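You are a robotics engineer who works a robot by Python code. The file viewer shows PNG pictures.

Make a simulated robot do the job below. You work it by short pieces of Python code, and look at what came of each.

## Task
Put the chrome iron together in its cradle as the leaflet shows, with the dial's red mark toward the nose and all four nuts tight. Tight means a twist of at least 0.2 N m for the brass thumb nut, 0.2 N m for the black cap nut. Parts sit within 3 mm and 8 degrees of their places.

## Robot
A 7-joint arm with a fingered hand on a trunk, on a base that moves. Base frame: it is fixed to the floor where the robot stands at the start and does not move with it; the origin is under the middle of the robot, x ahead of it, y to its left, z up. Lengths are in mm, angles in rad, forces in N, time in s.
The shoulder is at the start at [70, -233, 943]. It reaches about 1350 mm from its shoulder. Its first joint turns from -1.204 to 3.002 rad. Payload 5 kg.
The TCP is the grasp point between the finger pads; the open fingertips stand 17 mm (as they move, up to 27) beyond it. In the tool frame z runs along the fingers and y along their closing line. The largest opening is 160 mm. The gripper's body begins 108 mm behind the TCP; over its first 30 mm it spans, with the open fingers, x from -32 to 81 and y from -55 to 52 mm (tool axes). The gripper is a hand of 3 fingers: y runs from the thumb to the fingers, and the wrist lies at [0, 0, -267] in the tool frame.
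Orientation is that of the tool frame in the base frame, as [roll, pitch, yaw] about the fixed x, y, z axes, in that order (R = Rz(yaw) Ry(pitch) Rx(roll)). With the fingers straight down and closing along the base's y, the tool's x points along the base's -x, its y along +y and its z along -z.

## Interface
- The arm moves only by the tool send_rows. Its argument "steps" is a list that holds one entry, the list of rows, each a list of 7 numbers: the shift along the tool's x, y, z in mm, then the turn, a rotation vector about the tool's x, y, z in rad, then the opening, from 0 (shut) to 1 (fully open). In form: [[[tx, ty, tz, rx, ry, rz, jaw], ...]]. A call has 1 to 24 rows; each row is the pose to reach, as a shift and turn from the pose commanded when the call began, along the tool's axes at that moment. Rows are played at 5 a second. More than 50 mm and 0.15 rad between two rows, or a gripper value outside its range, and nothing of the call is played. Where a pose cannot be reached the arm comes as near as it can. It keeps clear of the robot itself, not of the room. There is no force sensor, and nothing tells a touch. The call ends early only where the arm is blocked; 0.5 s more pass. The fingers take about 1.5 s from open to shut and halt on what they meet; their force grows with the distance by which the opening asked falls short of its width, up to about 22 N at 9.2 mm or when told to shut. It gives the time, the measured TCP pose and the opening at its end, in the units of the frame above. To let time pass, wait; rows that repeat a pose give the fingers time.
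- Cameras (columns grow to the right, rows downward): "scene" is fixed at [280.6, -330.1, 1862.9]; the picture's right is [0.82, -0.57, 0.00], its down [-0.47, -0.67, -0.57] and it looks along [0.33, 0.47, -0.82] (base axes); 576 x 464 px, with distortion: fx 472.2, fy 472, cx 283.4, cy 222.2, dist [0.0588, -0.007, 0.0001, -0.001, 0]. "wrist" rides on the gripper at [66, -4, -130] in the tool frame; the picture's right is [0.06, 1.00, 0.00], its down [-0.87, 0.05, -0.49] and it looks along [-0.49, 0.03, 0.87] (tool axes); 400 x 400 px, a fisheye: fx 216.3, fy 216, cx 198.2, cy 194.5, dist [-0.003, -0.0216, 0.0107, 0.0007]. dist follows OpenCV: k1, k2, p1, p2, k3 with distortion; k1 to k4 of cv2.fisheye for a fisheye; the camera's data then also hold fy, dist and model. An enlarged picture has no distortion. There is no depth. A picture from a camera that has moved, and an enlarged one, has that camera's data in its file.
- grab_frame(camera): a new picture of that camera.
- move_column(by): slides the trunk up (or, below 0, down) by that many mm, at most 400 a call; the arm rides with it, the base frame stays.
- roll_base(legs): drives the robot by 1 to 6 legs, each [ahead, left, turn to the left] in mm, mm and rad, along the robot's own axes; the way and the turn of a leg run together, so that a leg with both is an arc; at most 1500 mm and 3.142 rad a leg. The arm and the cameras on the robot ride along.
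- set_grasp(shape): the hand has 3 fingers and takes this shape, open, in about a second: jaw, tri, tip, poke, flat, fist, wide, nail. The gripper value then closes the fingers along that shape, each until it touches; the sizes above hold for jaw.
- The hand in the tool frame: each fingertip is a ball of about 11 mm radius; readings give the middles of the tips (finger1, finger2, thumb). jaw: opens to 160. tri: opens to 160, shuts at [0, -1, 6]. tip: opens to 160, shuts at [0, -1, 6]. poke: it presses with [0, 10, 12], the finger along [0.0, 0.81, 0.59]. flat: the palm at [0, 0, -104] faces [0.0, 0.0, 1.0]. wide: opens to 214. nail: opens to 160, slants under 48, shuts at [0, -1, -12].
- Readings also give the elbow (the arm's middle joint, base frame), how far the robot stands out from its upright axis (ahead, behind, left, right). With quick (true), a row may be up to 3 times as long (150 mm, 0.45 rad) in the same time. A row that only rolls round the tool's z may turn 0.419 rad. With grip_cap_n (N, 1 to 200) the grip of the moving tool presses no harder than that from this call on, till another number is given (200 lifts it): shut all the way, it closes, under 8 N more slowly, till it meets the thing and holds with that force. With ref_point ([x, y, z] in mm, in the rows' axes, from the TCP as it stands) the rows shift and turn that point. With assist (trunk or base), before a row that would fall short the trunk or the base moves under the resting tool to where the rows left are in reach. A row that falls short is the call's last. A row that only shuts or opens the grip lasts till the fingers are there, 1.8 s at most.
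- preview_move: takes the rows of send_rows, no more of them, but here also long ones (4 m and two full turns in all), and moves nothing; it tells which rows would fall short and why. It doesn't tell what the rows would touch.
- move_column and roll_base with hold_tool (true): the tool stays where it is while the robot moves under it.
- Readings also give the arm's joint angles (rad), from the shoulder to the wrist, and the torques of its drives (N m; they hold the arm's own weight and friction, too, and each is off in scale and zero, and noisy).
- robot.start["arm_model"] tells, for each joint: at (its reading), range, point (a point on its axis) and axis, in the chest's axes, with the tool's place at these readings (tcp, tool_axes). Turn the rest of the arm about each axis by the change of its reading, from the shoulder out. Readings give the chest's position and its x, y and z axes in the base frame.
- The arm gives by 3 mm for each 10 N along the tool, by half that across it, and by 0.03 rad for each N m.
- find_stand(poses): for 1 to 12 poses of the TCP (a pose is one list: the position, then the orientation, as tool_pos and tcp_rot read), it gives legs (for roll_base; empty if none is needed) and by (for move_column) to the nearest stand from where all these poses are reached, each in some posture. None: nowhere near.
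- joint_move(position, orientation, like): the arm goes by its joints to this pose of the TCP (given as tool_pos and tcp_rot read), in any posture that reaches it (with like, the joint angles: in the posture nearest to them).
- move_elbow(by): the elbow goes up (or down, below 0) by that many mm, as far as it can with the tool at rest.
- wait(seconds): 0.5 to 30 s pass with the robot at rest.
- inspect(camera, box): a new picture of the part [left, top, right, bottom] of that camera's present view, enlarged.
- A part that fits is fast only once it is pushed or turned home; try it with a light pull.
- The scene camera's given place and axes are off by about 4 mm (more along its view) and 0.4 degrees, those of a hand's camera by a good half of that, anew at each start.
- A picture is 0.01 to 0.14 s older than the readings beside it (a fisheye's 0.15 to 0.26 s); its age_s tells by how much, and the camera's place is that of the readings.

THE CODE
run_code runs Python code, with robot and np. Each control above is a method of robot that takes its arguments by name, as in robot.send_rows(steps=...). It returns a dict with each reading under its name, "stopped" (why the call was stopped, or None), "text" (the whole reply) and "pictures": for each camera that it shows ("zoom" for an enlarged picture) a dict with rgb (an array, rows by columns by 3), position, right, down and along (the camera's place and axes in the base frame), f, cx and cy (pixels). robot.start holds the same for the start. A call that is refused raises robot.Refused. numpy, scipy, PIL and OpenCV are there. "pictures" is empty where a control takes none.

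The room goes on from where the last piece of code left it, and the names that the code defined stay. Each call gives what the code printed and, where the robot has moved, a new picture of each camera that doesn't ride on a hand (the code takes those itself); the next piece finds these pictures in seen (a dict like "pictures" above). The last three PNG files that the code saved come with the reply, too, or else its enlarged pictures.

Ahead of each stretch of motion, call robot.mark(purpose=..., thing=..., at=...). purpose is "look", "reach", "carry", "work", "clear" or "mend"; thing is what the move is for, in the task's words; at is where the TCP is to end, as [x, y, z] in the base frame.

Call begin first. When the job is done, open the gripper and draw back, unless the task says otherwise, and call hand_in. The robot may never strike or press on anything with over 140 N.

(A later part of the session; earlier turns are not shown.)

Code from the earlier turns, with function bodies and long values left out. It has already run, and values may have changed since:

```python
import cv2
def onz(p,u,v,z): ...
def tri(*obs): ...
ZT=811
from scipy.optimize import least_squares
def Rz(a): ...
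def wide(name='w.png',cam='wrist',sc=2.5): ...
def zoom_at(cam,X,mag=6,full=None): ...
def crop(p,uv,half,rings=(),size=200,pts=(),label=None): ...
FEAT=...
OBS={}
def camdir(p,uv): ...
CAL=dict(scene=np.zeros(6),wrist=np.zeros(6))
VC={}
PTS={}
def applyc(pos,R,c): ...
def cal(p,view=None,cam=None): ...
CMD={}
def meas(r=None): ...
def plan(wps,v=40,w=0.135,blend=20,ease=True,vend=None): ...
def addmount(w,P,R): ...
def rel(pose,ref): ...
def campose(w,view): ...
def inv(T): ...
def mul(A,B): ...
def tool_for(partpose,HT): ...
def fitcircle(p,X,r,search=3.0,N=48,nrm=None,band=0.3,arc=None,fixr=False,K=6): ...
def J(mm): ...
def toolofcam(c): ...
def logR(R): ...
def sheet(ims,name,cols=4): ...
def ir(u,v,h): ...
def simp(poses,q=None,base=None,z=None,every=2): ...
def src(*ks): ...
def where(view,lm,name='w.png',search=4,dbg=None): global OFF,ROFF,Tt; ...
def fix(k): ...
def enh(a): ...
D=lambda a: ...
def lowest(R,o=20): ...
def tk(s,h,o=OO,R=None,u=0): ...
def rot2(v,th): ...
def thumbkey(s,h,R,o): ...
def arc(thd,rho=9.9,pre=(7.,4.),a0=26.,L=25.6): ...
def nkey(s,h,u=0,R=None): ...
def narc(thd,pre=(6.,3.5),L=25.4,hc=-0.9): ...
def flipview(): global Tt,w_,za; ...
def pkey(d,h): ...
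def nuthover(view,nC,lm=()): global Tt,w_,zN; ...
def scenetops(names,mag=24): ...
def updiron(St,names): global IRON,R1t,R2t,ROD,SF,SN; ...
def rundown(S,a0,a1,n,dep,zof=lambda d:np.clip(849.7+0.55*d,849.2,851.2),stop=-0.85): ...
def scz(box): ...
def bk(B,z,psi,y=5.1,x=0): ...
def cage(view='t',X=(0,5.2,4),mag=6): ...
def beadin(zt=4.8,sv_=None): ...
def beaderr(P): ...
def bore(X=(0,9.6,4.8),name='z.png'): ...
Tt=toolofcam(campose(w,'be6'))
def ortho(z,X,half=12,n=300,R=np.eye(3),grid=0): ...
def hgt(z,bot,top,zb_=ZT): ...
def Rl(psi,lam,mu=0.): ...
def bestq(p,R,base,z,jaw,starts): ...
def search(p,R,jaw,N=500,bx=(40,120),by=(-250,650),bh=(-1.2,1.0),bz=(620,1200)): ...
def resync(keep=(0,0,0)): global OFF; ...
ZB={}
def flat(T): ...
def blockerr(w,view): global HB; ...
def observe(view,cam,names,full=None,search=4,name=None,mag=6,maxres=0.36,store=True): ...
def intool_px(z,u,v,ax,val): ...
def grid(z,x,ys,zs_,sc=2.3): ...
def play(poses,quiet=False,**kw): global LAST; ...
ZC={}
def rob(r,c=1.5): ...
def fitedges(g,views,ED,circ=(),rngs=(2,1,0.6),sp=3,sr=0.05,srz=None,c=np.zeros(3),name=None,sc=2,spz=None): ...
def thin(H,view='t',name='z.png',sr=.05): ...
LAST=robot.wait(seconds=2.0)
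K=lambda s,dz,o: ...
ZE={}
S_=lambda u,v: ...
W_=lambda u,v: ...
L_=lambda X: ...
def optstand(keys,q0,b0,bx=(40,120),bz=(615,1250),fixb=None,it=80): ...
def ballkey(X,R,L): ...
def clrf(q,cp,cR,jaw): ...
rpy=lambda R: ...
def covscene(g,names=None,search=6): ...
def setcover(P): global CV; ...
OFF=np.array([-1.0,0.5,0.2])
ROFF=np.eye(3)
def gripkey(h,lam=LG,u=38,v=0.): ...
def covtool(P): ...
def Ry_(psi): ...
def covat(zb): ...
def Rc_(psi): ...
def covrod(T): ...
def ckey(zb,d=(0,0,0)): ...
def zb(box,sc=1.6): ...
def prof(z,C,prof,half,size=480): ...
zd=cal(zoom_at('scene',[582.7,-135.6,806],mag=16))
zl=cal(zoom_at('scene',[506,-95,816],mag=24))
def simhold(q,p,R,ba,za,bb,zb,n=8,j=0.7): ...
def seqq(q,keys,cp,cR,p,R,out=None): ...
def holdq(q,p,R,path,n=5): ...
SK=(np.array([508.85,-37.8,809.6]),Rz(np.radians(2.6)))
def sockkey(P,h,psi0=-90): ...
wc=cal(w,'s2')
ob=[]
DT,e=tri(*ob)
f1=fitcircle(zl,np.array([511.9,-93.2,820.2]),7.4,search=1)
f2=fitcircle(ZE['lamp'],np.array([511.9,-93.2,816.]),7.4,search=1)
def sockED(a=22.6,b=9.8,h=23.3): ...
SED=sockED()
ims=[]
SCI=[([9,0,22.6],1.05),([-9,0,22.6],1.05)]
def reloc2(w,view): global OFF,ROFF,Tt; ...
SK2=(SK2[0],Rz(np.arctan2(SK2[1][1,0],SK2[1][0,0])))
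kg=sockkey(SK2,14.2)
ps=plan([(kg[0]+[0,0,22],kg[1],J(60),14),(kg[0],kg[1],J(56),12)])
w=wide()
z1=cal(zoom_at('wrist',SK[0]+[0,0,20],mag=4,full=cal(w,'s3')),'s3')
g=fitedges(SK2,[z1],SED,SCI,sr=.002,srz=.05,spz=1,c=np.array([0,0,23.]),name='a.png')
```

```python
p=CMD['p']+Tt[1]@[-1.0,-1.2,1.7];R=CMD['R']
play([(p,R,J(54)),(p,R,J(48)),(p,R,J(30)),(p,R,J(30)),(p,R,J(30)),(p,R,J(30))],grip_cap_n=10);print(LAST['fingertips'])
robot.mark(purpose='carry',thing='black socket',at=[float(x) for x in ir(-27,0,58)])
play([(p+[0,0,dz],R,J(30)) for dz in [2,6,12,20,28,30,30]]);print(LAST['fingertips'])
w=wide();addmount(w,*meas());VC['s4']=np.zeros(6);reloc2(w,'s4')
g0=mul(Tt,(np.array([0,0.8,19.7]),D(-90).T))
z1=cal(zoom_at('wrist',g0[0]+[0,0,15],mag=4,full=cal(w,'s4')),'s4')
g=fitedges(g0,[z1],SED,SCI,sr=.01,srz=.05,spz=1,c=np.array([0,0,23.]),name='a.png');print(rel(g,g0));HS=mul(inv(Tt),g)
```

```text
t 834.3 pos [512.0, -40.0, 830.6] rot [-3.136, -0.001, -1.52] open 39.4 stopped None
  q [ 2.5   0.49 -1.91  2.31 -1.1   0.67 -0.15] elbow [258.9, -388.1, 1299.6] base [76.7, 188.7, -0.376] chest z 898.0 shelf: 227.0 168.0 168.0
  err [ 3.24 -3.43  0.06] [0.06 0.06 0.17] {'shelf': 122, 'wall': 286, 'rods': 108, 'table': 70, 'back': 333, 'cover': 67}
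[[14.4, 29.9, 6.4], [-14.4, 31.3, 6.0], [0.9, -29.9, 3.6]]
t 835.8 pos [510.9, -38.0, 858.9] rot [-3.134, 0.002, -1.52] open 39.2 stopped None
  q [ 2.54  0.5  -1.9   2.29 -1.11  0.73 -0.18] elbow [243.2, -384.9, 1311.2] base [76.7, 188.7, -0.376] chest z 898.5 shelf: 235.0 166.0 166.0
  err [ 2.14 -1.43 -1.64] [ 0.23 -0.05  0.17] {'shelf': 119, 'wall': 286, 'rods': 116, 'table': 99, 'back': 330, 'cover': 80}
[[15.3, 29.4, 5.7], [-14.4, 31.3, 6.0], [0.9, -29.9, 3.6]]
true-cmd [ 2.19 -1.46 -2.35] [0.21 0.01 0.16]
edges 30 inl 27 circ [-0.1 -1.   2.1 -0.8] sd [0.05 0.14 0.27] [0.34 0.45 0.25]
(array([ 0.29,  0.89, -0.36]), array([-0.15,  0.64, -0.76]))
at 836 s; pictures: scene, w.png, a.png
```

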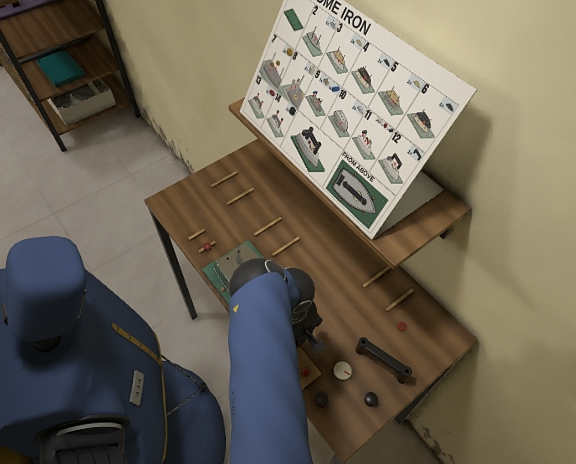

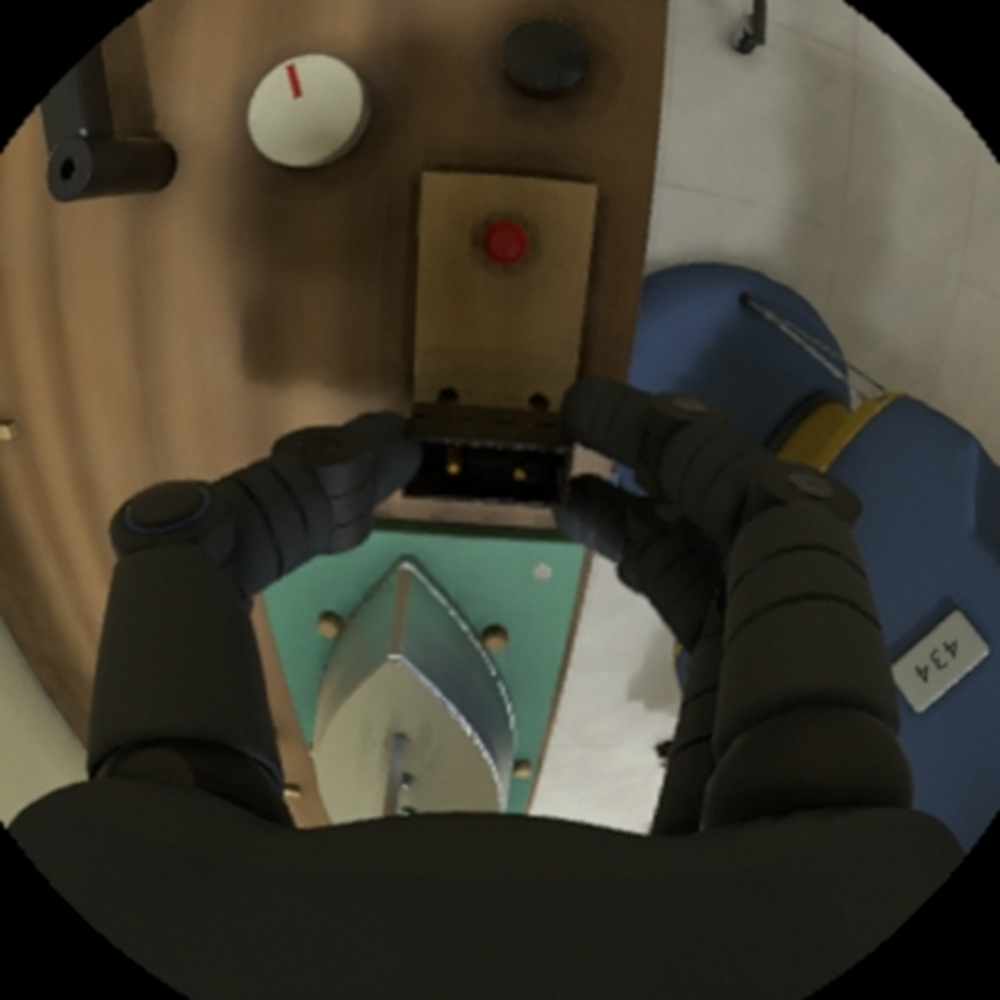

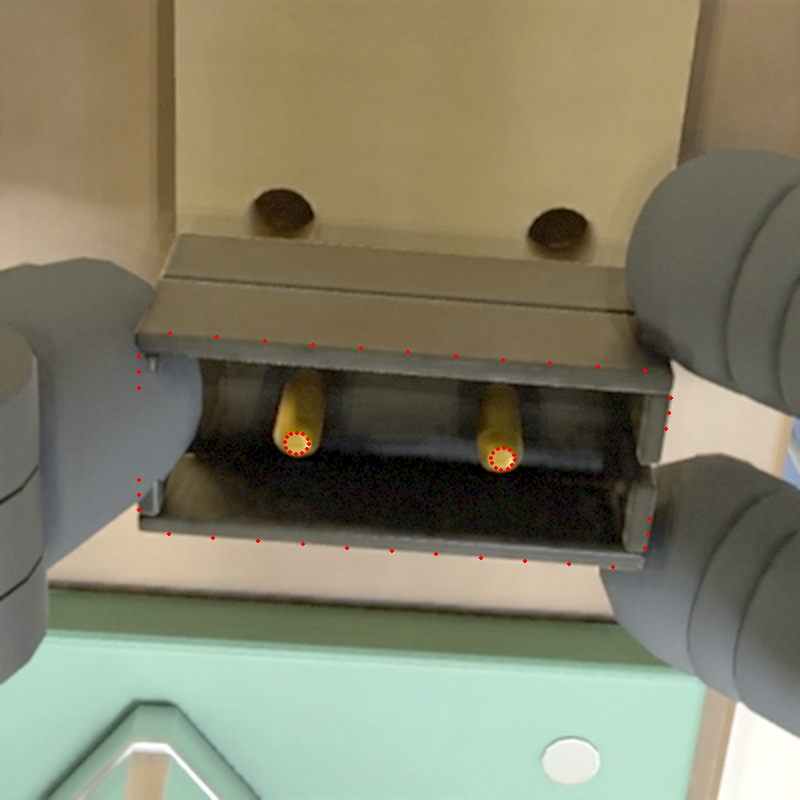

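```python
def sockat(h):
    c=(PTS['cv1']+PTS['cv2'])/2;d=PTS['cv2']-PTS['cv1'];return (c+[0,0,h],Rz(np.arctan2(d[1],d[0])))
k=fix(tool_for(sockat(32),HS));print(k[0],rpy(k[1]))
ps=plan([([512,-15,935],None,None,40),([520,45,968],k[1],None,45),([k[0][0],k[0][1]-8,968],k[1],None,48),(k[0]+[0,0,30],k[1],None,25),(k[0],k[1],None,18)])
simp(ps,every=0)
for p_,R_,j in ps: print((p_+OFF).round(),end='')
play(ps+[ps[-1]]*2)
w=where('s5',['R1','R2','cv1','cv2','cv4'],search=5)
g0=mul(Tt,HS);z1=cal(zoom_at('wrist',g0[0]+[0,0,5],mag=4,full=cal(w,'s5')),'s5')
g=fitedges(g0,[z1],SED,SCI,sr=.01,srz=.05,spz=1,c=np.array([0,0,23.]),name='a.png');print(rel(g,g0),rel(g,sockat(0)))
```

```text
[524.6  228.38 911.97] [-3.1304656010925838, -0.0012510230980440351, -1.5141379627981915]
worst {'shelf': 88, 'wall': 263, 'rods': 59, 'table': 118, 'back': 325, 'cover': 87, 'm': 24}
[512. -32. 877.][513. -21. 915.][517.   5. 944.][522.  44. 963.][523.  90. 966.][525. 138. 966.][526. 185. 966.][527. 220. 958.][527. 227. 937.][527. 227. 919.][527. 227. 910.]t 838.7 pos [526.0, 227.0, 909.6] rot [-3.132, 0.003, -1.511] open 38.4 stopped None
  q [ 2.53  0.09 -1.63  2.05 -1.04  0.82  0.16] elbow [350.1, -183.6, 1359.3] base [76.7, 188.7, -0.376] chest z 899.1 shelf: 232.0 145.0 139.0
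  err [ 1.4  -1.38 -2.37] [0.24 0.1  0.18] {'shelf': 98, 'wall': 259, 'rods': 62, 'table': 151, 'back': 366, 'cover': 95}
loc s5 ['R1'] res [0.] world corr [-0.92 -1.08 -0.36] [-0.02  0.02  0.01] sd [0.62 0.81 2.96]
true-cmd [ 1.49 -2.49 -0.93] [0.27 0.01 0.11]
edges 31 inl 25 circ [ 0.  -1.5  1.9 -1. ] sd [0.05 0.15 0.28] [0.34 0.46 0.26]
(array([ 0.14, -0.13, -0.  ]), array([-0.3 ,  0.42,  0.1 ])) (array([-0.6 , -1.11, 33.41]), array([-0.25,  0.42,  0.04]))
at 839 s; pictures: scene, w.png, dbg.png, a.png
```

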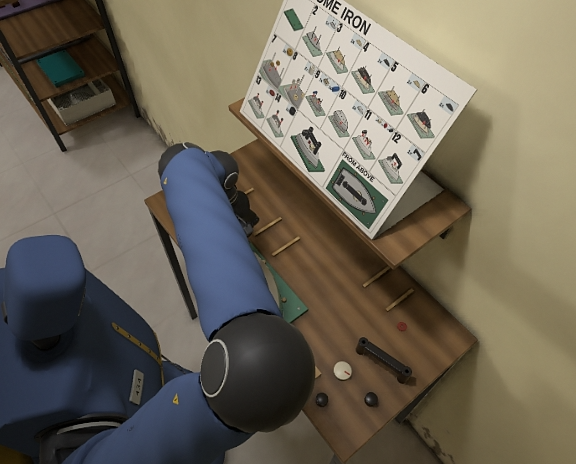

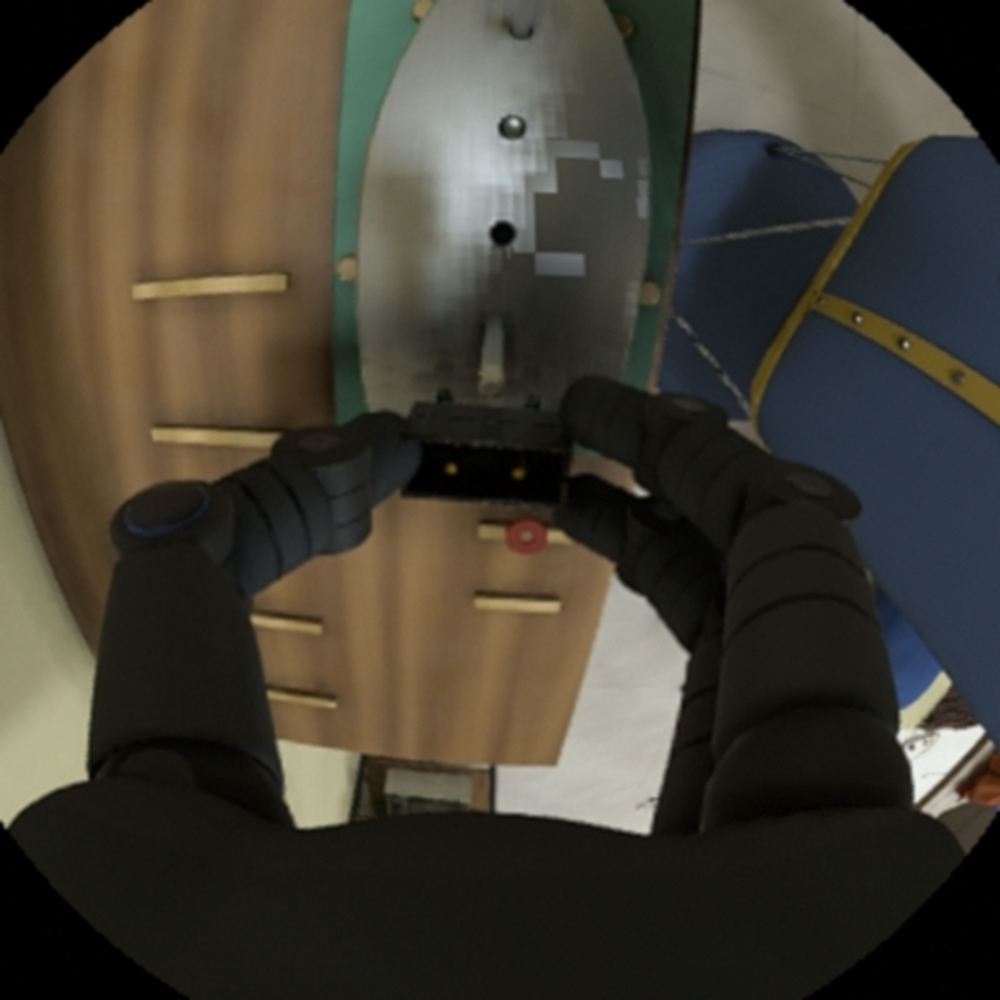

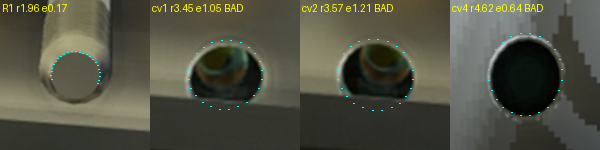

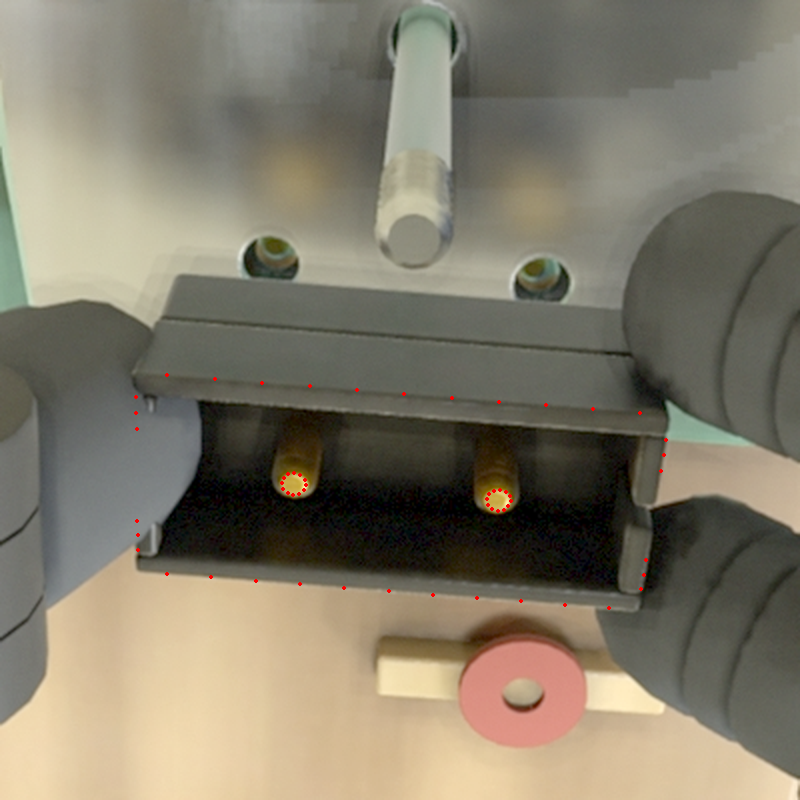

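```python
def locarc(w,view,feats,sp=3,sr=.005,name='dbg.png',search=3):
    """feats: name -> arc (rad, world azimuth) or None"""
    VC.setdefault(view,np.zeros(6));fc=cal(w,view);ims=[];o=OBS[view]=dict(cam='wrist',pos=fc['raw'][0],R=fc['raw'][1],f={})
    for n,arc in feats.items():
        X,r=FEAT[n][:2];z=zoom_at('wrist',X,mag=6,full=fc);zc=cal(z,view);f=fitcircle(zc,X,r,search=search,arc=arc)
        X1=onz(zc,*f['uv'],X[2]);f=fitcircle(zc,X1,r,search=0,band=.14 if r<8 else .06,arc=arc)
        ok=f['res']<.8 and abs(f['r']-r)<max(.35,.05*r)
        if ok: o['f'][n]=(camdir(z,f['uv']),z['f'])
        mmpp=np.linalg.norm(np.array(X)-z['position'])/z['f'];ims.append(crop(z,f['uv'],max(r*1.5,6)/mmpp,[f['ring']],size=200,label='%s r%.2f e%.2f %s'%(n,f['r'],f['res'],'' if ok else 'BAD')))
    sheet(ims,name,7)
    ns=list(o['f']);X=np.array([PTS[n] for n in ns]);m=np.array([o['f'][n][0] for n in ns]);f=np.array([o['f'][n][1] for n in ns])[:,None]/(1+(m**2).sum(1))[:,None]**.5
    def res(c):
        pos,R=applyc(*applyc(o['pos'],o['R'],c),CAL['wrist']);Y=(X-pos)@R
        return np.r_[((Y[:,:2]/Y[:,2:]-m)*f).ravel()/0.45,c/np.array([sp,sp,sp,sr,sr,sr])]
    s=least_squares(res,np.zeros(6),loss='soft_l1',f_scale=2.5,x_scale=[1,1,1,.003,.003,.003]);VC[view]=s.x
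    sd=np.sqrt(np.diag(np.linalg.inv(s.jac.T@s.jac)))
    print('loc',ns,'res',(np.linalg.norm(s.fun[:-6].reshape(-1,2),axis=1)*.45).round(1),'corr',o['R']@s.x[:3],np.degrees(o['R']@s.x[3:]),'sd',sd[:3]);reloc2(w,view)
A=(-np.pi/2-1.9,-np.pi/2+1.9)
locarc(w,'s5',dict(R1=A,cv1=A,cv2=A,cv4=None,cv5=None))
SED2=SED+[(np.array([x,-9.8,0.]),np.array([1.,0,0])) for x in np.linspace(-18,16,12)]
g0=mul(Tt,HS);z1=cal(zoom_at('wrist',g0[0]+[0,0,5],mag=4,full=cal(w,'s5')),'s5')
g=fitedges(g0,[z1],SED2,SCI,sr=.02,srz=.05,spz=1,c=np.array([0,0,23.]),name='a.png');print(rel(g,g0),rel(g,sockat(0)))
for zz in [ZC['sock']]:
    gg=fitedges(SK,[zz],SED+[(np.array([x,9.8,0.]),np.array([1.,0,0])) for x in np.linspace(-18,16,12)],SCI,sr=.02,srz=.05,spz=1,c=np.array([0,0,23.]));print(rel(gg,SK))
```

```text
loc ['R1', 'cv1', 'cv2', 'cv5'] res [0.1 1.5 1.6 0.5] corr [-1.01 -1.68 -0.67] [ 0.27  0.05 -0.22] sd [0.19 0.16 0.26]
true-cmd [ 1.58 -2.41 -0.92] [ 0.56  0.04 -0.11]
edges 40 inl 35 circ [-0.6 -1.6  1.7 -1.2] sd [0.05 0.11 0.21] [0.15 0.59 0.31]
(array([ 0.07, -0.28,  0.21]), array([-0.37,  0.72,  0.29])) (array([-0.58, -1.09, 33.64]), array([-0.03,  0.74,  0.02]))
edges 45 inl 44 circ [ 1.6  1.9 -0.6  1.8] sd [0.09 0.14 0.32] [0.14 0.47 0.19]
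(array([-0.21,  0.45,  0.  ]), array([-0.05,  1.06, -0.03]))
at 839 s; pictures: dbg.png, a.png
```

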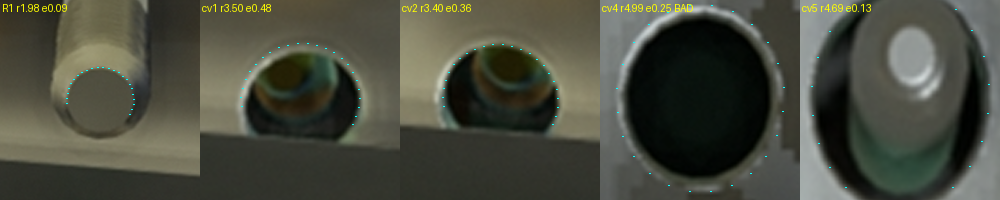

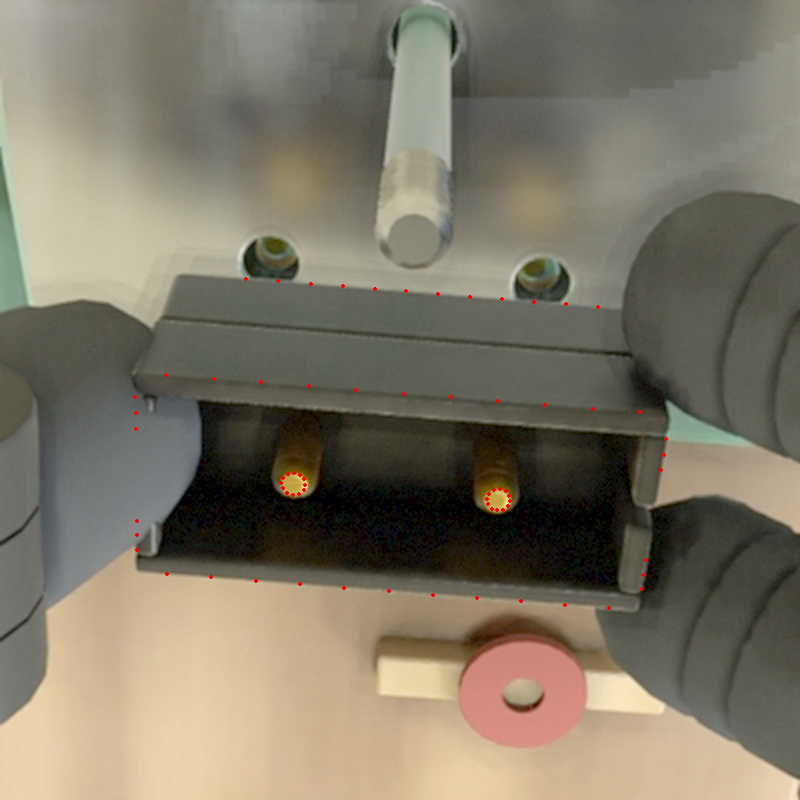

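```python
HS=mul(inv(Tt),(g[0]+[0.1,0,0],g[1]))
p=CMD['p']+sockat(12)[0]-g[0]+[-0.1,0,0];R=CMD['R']
ps=plan([(p,R,None,9)]);play(ps+[ps[-1]]*2)
w=wide();addmount(w,*meas());VC['s6']=VC['s5'].copy()
locarc(w,'s6',dict(R1=A,cv4=None,cv5=None,cv3=A),sp=2,sr=.003)
g0=mul(Tt,HS);z1=cal(zoom_at('wrist',g0[0]+[0,-5,5],mag=4,full=cal(w,'s6')),'s6')
g=fitedges(g0,[z1],SED2,SCI,sr=.01,srz=.05,spz=1,c=np.array([0,0,23.]),name='a.png');print(rel(g,g0),rel(g,sockat(0)))
```

```text
t 840.0 pos [528.1, 227.7, 891.0] rot [-3.132, 0.003, -1.511] open 38.4 stopped None
  q [ 2.51  0.08 -1.65  2.06 -1.02  0.79  0.18] elbow [365.0, -182.8, 1353.3] base [76.7, 188.7, -0.376] chest z 899.3 shelf: 220.0 139.0 137.0
  err [ 3.07 -1.79  0.68] [0.24 0.1  0.18] {'shelf': 92, 'wall': 256, 'rods': 53, 'table': 132, 'back': 369, 'cover': 77}
loc ['R1', 'cv5'] res [0.1 0.1] corr [ 1.51 -0.91 -0.55] [-0.02  0.08 -0.12] sd [0.3  0.26 0.47]
true-cmd [ 2.99 -1.58 -0.76] [0.28 0.05 0.04]
edges 39 inl 34 circ [-1.3 -1.   1.9 -1. ] sd [0.05 0.11 0.21] [0.16 0.44 0.23]
(array([-0.08, -0.23,  0.04]), array([-0.5 ,  0.09, -0.06])) (array([ 1.36,  0.44, 12.2 ]), array([-0.8 ,  0.84,  0.11]))
at 840 s; pictures: scene, w.png, dbg.png, a.png
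```

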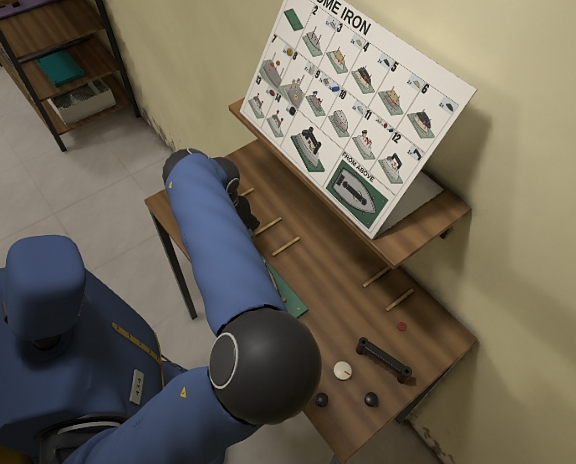

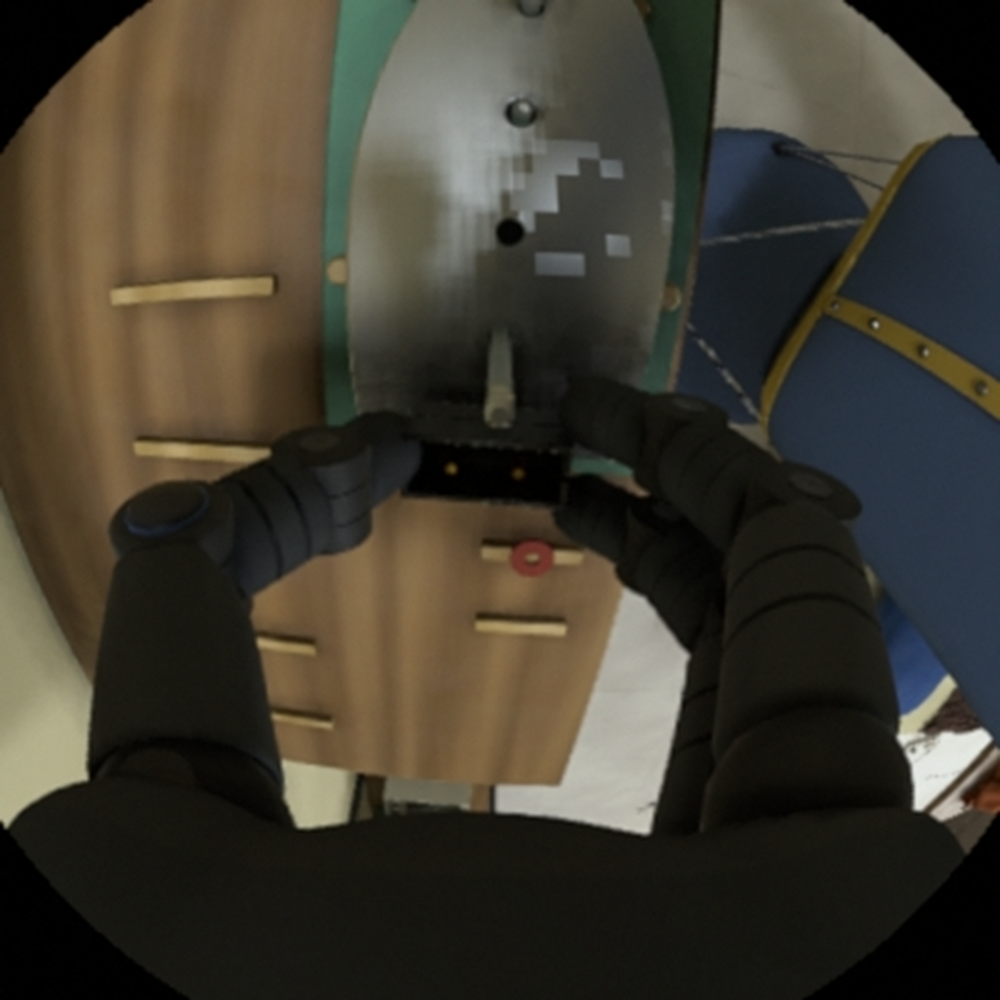

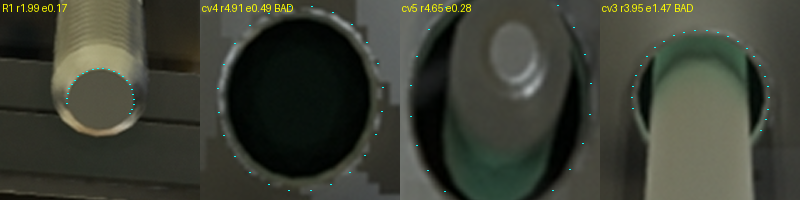

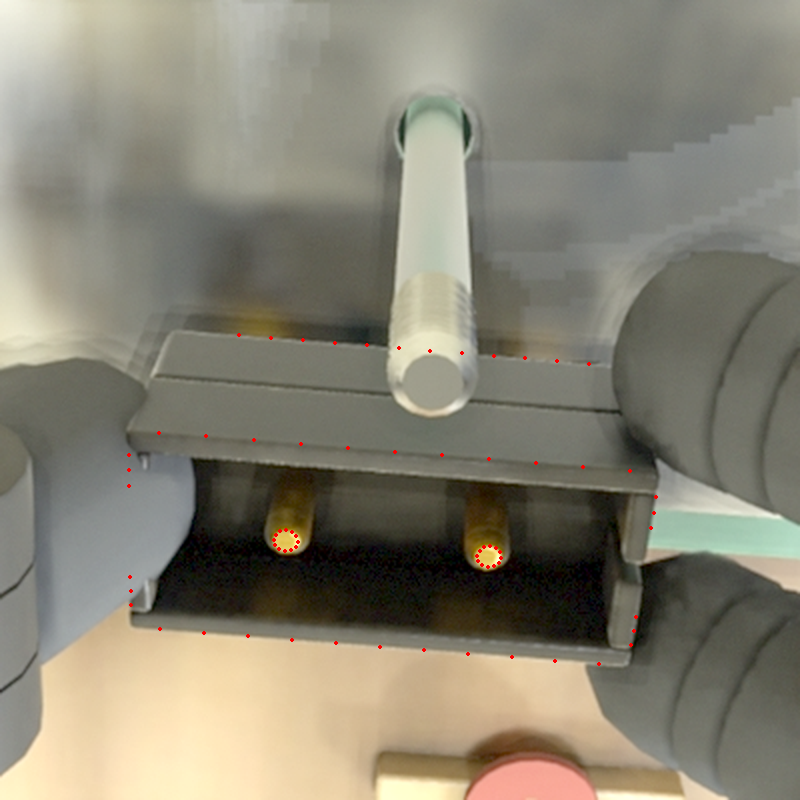

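```python
def sockcheck(view,prev):
    global w,g
    w=wide();addmount(w,*meas());VC[view]=VC[prev].copy()
    locarc(w,view,dict(R1=A,cv5=None),sp=2,sr=.003)
    g0=mul(Tt,HS);z1=cal(zoom_at('wrist',g0[0]+[0,-5,5],mag=4,full=cal(w,view)),view)
    g=fitedges(g0,[z1],SED2,SCI,sr=.01,srz=.05,spz=1,c=np.array([0,0,23.]),name='a.png');print('slip',rel(g,g0),'\nto seat',rel(g,sockat(0)));print(LAST['joint torques'])
p=CMD['p']+[-1.3,-0.25,0]
play([(p+[0,0,-dz],R,J(30)) for dz in [0.5,1.5,2.5,2.5,2.5]])
sockcheck('s7','s6')
```

```text
t 841.4 pos [526.0, 228.0, 887.6] rot [-3.132, 0.003, -1.511] open 38.4 stopped None
  q [ 2.51  0.08 -1.64  2.07 -1.02  0.78  0.18] elbow [362.1, -182.1, 1348.8] base [76.7, 188.7, -0.376] chest z 899.3 shelf: 221.0 141.0 140.0
  err [ 2.27 -1.24 -0.22] [0.24 0.1  0.18] {'shelf': 95, 'wall': 260, 'rods': 51, 'table': 128, 'back': 369, 'cover': 73}
loc ['R1', 'cv5'] res [0.  0.1] corr [-0.03 -1.16 -0.63] [-0.02  0.1  -0.11] sd [0.3  0.26 0.46]
true-cmd [ 1.48 -2.12 -0.66] [0.18 0.04 0.03]
edges 39 inl 34 circ [-1.2 -1.   1.9 -0.9] sd [0.05 0.11 0.21] [0.16 0.43 0.23]
slip (array([-0.09, -0.24,  0.04]), array([-0.54,  0.11,  0.  ])) 
to seat (array([-1.5 , -0.27,  9.8 ]), array([-0.95,  0.87,  0.17]))
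[30.86, 11.74, 11.98, -13.32, 0.03, -0.06, -0.08]
at 841 s; pictures: scene, w.png, dbg.png, a.png
```

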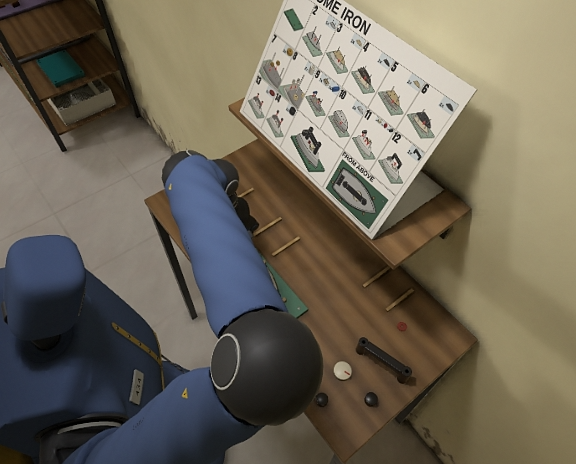

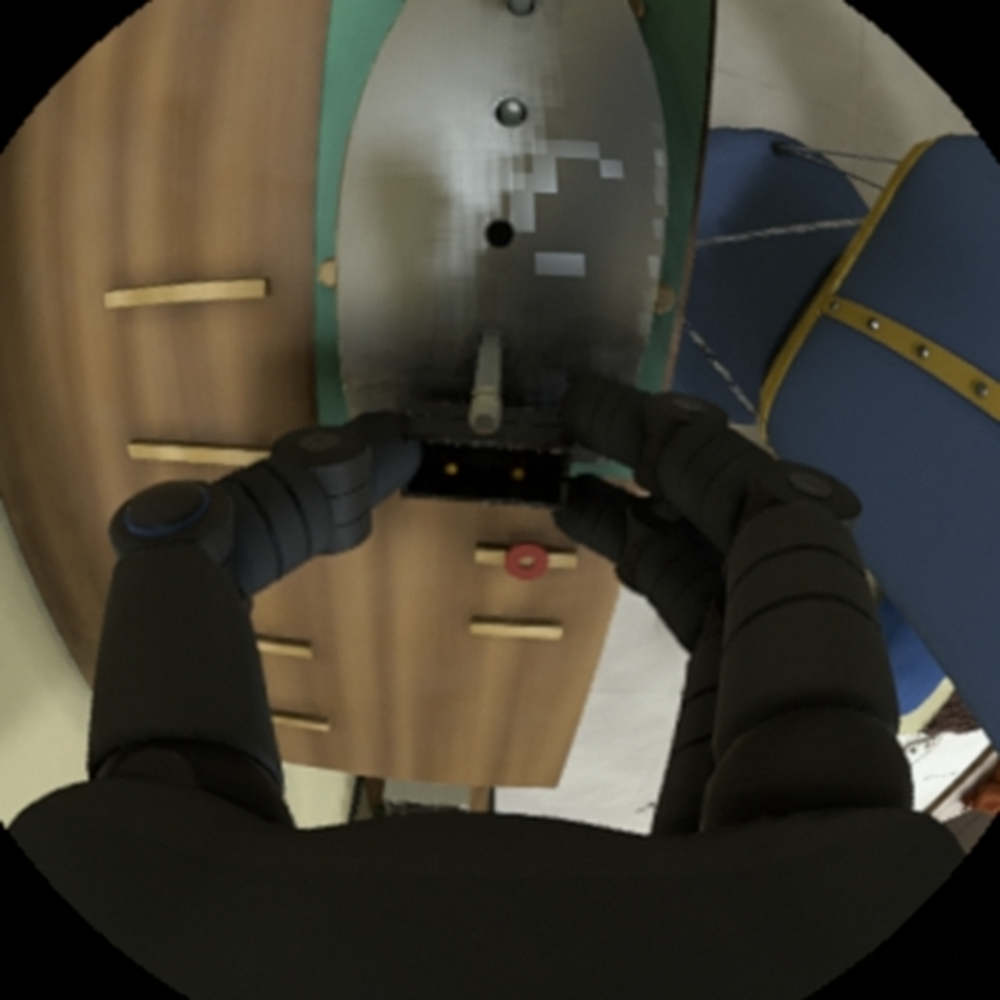

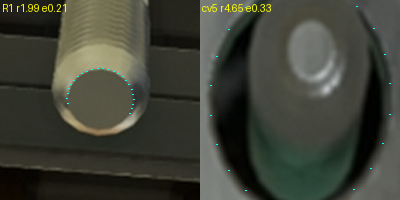

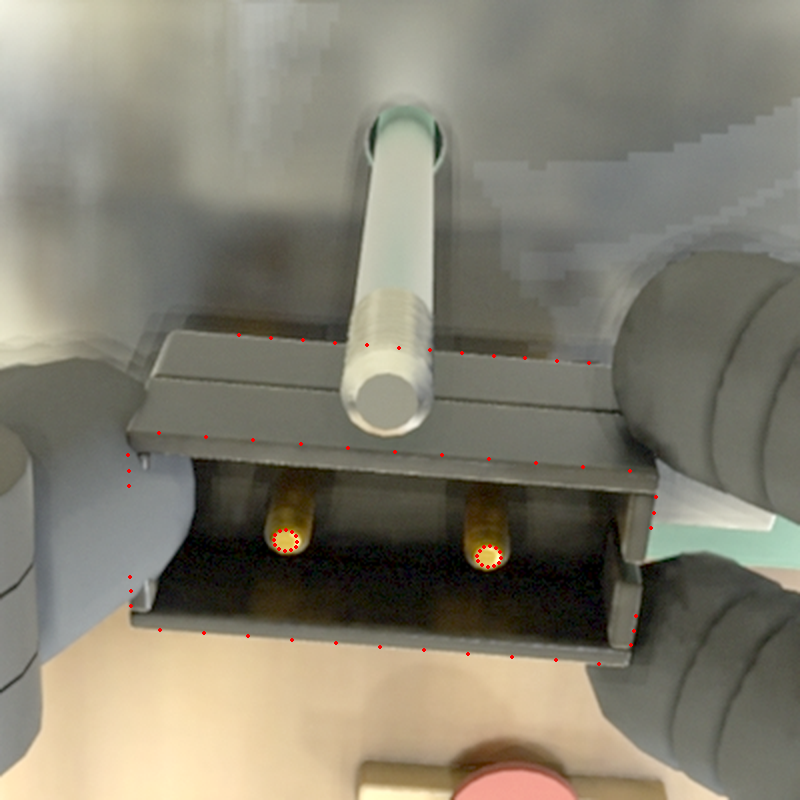

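```python
p=CMD['p']+[0.5,0.2,0]
play([(p+[0,0,-dz],R,J(30)) for dz in [0.7,1.5,1.5,1.5]])
sockcheck('s8','s7')
```

```text
t 842.3 pos [525.8, 227.8, 885.7] rot [-3.132, 0.003, -1.511] open 38.4 stopped None
  q [ 2.5   0.08 -1.64  2.07 -1.02  0.78  0.19] elbow [363.7, -182.0, 1347.5] base [76.7, 188.7, -0.376] chest z 899.3 shelf: 221.0 141.0 140.0
  err [ 1.57 -1.64 -0.62] [0.24 0.1  0.18] {'shelf': 94, 'wall': 259, 'rods': 51, 'table': 128, 'back': 370, 'cover': 73}
loc ['R1', 'cv5'] res [0.  0.1] corr [-0.52 -0.29  0.65] [-0.02  0.11 -0.11] sd [0.29 0.25 0.45]
true-cmd [ 1.58 -1.88 -0.49] [0.34 0.09 0.04]
edges 37 inl 35 circ [-1.4 -1.   2.  -1. ] sd [0.05 0.11 0.21] [0.15 0.43 0.23]
slip (array([-0.09, -0.26,  0.09]), array([-0.5 ,  0.11, -0.04])) 
to seat (array([-0.89,  0.19,  8.52]), array([-0.74,  0.9 ,  0.14]))
[30.89, 12.67, 12.97, -12.95, 0.03, -0.01, -0.13]
at 842 s; pictures: scene, w.png, dbg.png, a.png
```

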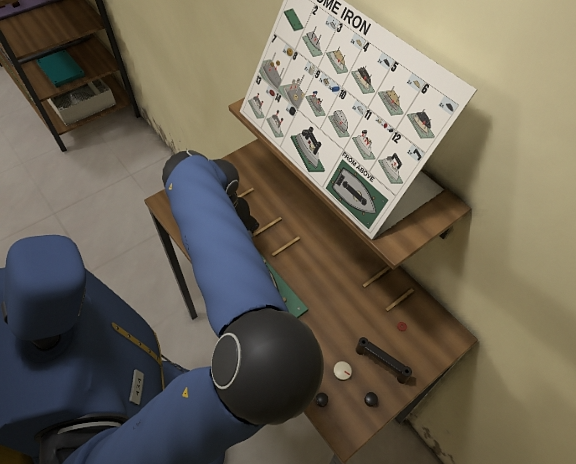

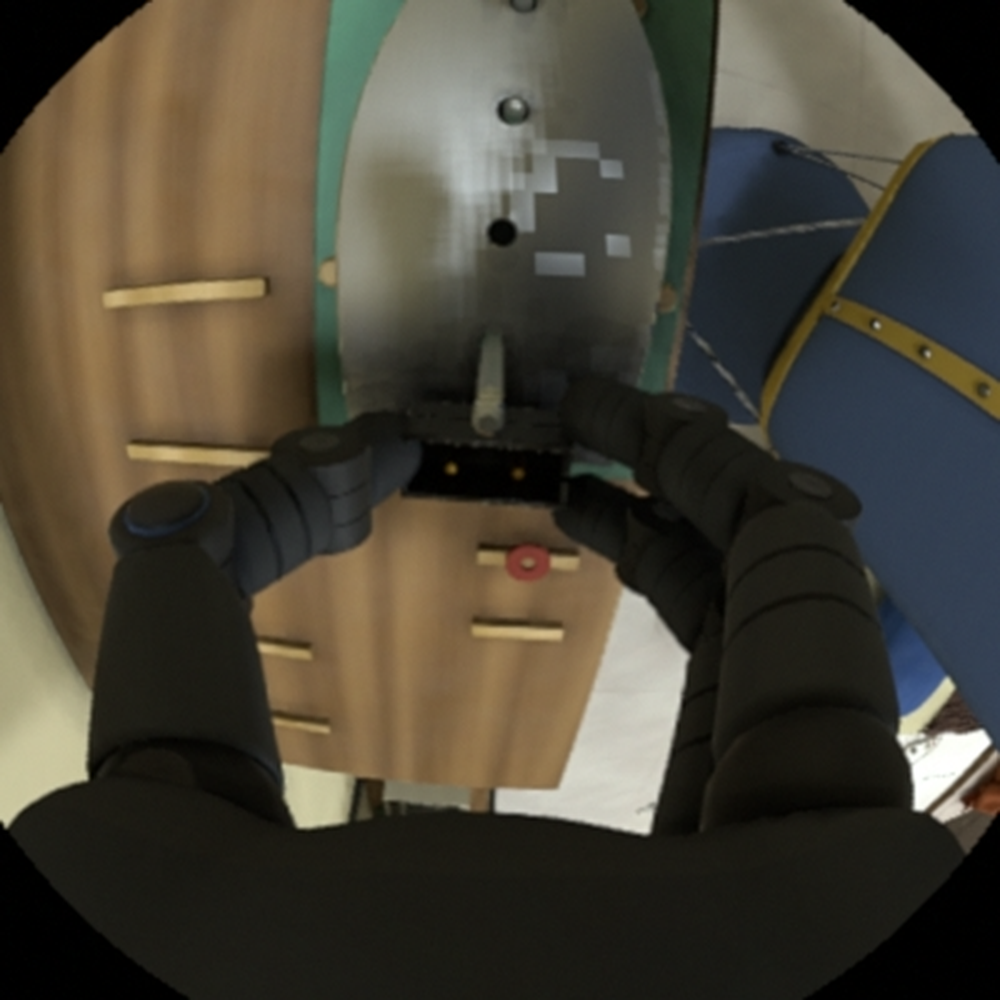

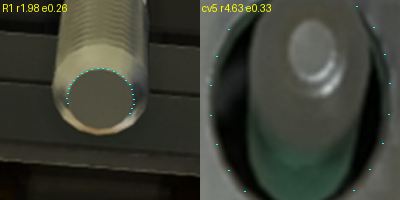

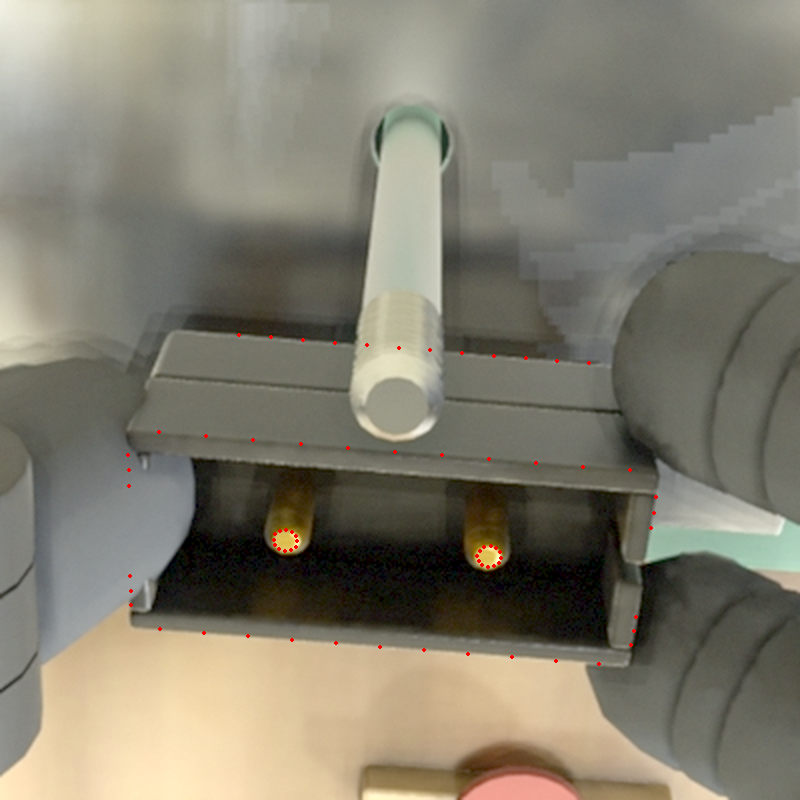

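```python
p=CMD['p']+[0.6,0,0]
play([(p+[0,0,-dz],R,J(30)) for dz in [0.7,1.7,3,4.5,4.5,4.5]])
sockcheck('s9','s8')
```

```text
t 843.6 pos [525.8, 228.9, 882.2] rot [-3.132, 0.003, -1.511] open 38.4 stopped None
  q [ 2.5   0.08 -1.64  2.08 -1.02  0.77  0.19] elbow [367.4, -180.1, 1348.6] base [76.7, 188.7, -0.376] chest z 899.3 shelf: 218.0 140.0 139.0
  err [ 0.97 -0.54  0.38] [0.24 0.1  0.18] {'shelf': 93, 'wall': 258, 'rods': 51, 'table': 124, 'back': 370, 'cover': 69}
loc ['R1', 'cv5'] res [0.  0.1] corr [ 0.62 -0.69 -0.59] [-0.01  0.06 -0.08] sd [0.28 0.25 0.44]
true-cmd [ 1.24 -1.87 -0.21] [0.26 0.16 0.07]
edges 38 inl 34 circ [-1.3 -1.   1.8 -0.9] sd [0.05 0.11 0.21] [0.16 0.43 0.23]
slip (array([-0.2 , -0.3 ,  0.16]), array([-0.62,  0.12, -0.01])) 
to seat (array([-0.76,  0.12,  4.36]), array([-0.94,  0.99,  0.19]))
[31.67, 11.14, 12.48, -13.4, -0.01, -0.07, -0.19]
at 844 s; pictures: scene, w.png, dbg.png, a.png
```

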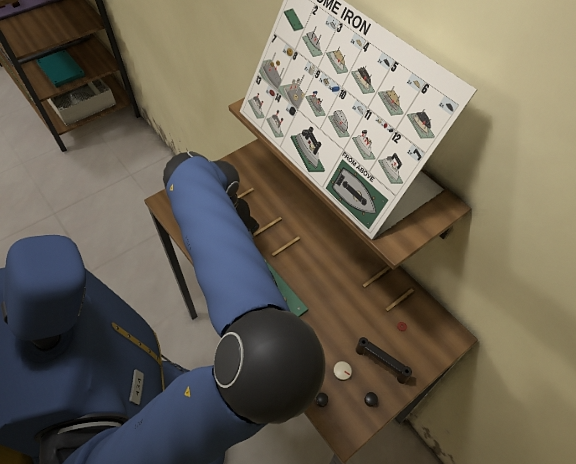

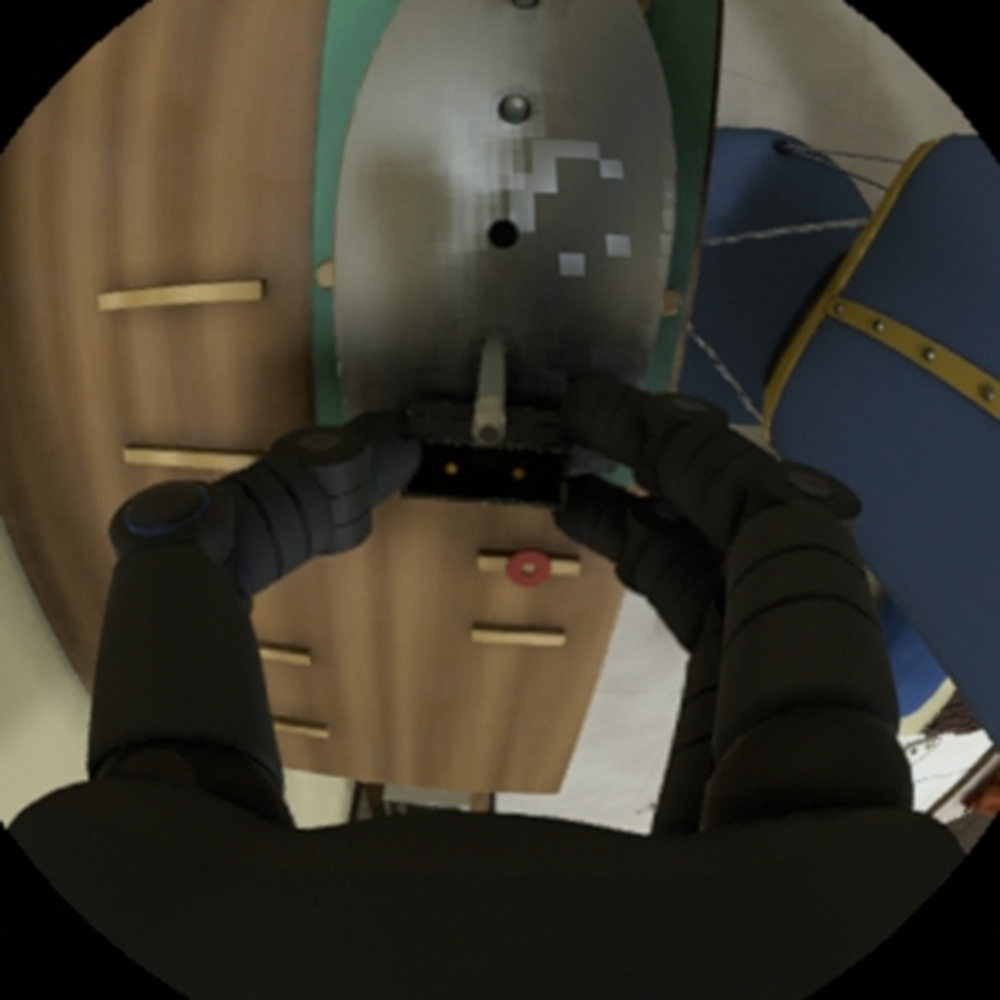

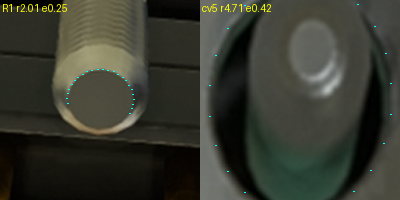

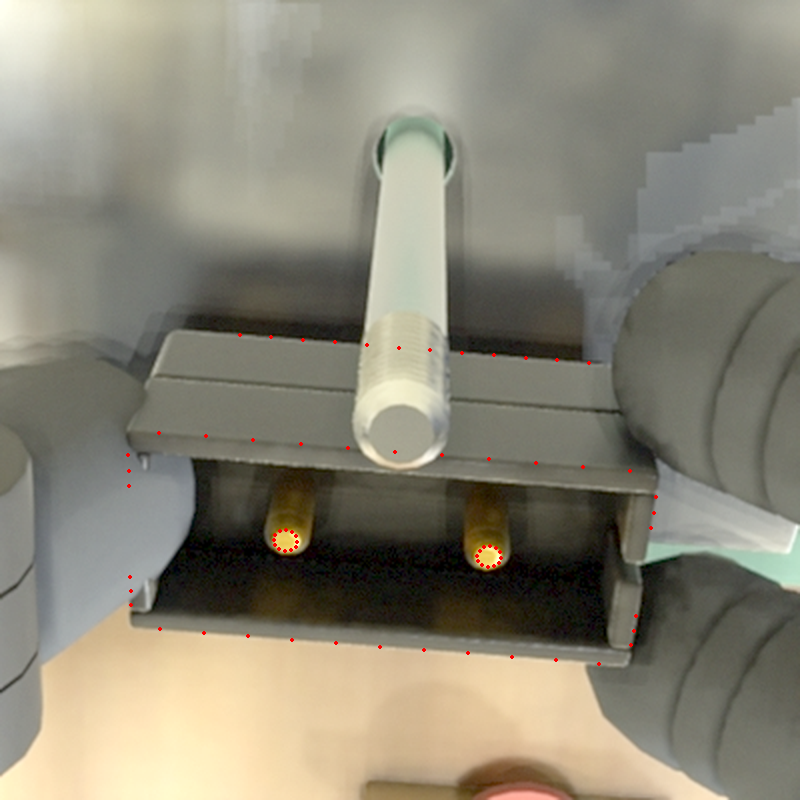

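```python
p=CMD['p']+[0.5,0,0]
play([(p+[0,0,-dz],R,J(30)) for dz in [1,2.5,4,5.5,6.5,6.5,6.5]])
sockcheck('s10','s9')
```

```text
t 845.3 pos [527.3, 229.0, 877.8] rot [-3.132, 0.003, -1.511] open 38.4 stopped None
  q [ 2.49  0.07 -1.65  2.08 -1.02  0.76  0.19] elbow [372.2, -181.8, 1345.5] base [76.7, 188.7, -0.376] chest z 899.3 shelf: 216.0 139.0 139.0
  err [ 1.97 -0.44  2.48] [0.24 0.1  0.18] {'shelf': 93, 'wall': 258, 'rods': 50, 'table': 118, 'back': 371, 'cover': 63}
loc ['R1', 'cv5'] res [0.1 0.3] corr [ 1.09 -1.97  1.13] [-0.06  0.19 -0.24] sd [0.28 0.25 0.43]
true-cmd [ 1.65 -2.16  3.09] [ 0.25  0.13 -0.08]
edges 37 inl 32 circ [-0.4 -1.7  2.2 -0.6] sd [0.05 0.12 0.22] [0.15 0.45 0.24]
slip (array([-0.32, -0.07,  0.96]), array([ 0.62, -0.09, -0.17])) 
to seat (array([0.04, 0.01, 1.97]), array([ 0.29,  0.74, -0.13]))
[29.64, 11.01, 11.0, -12.24, -0.16, 0.06, -0.21]
at 845 s; pictures: scene, w.png, dbg.png, a.png
```

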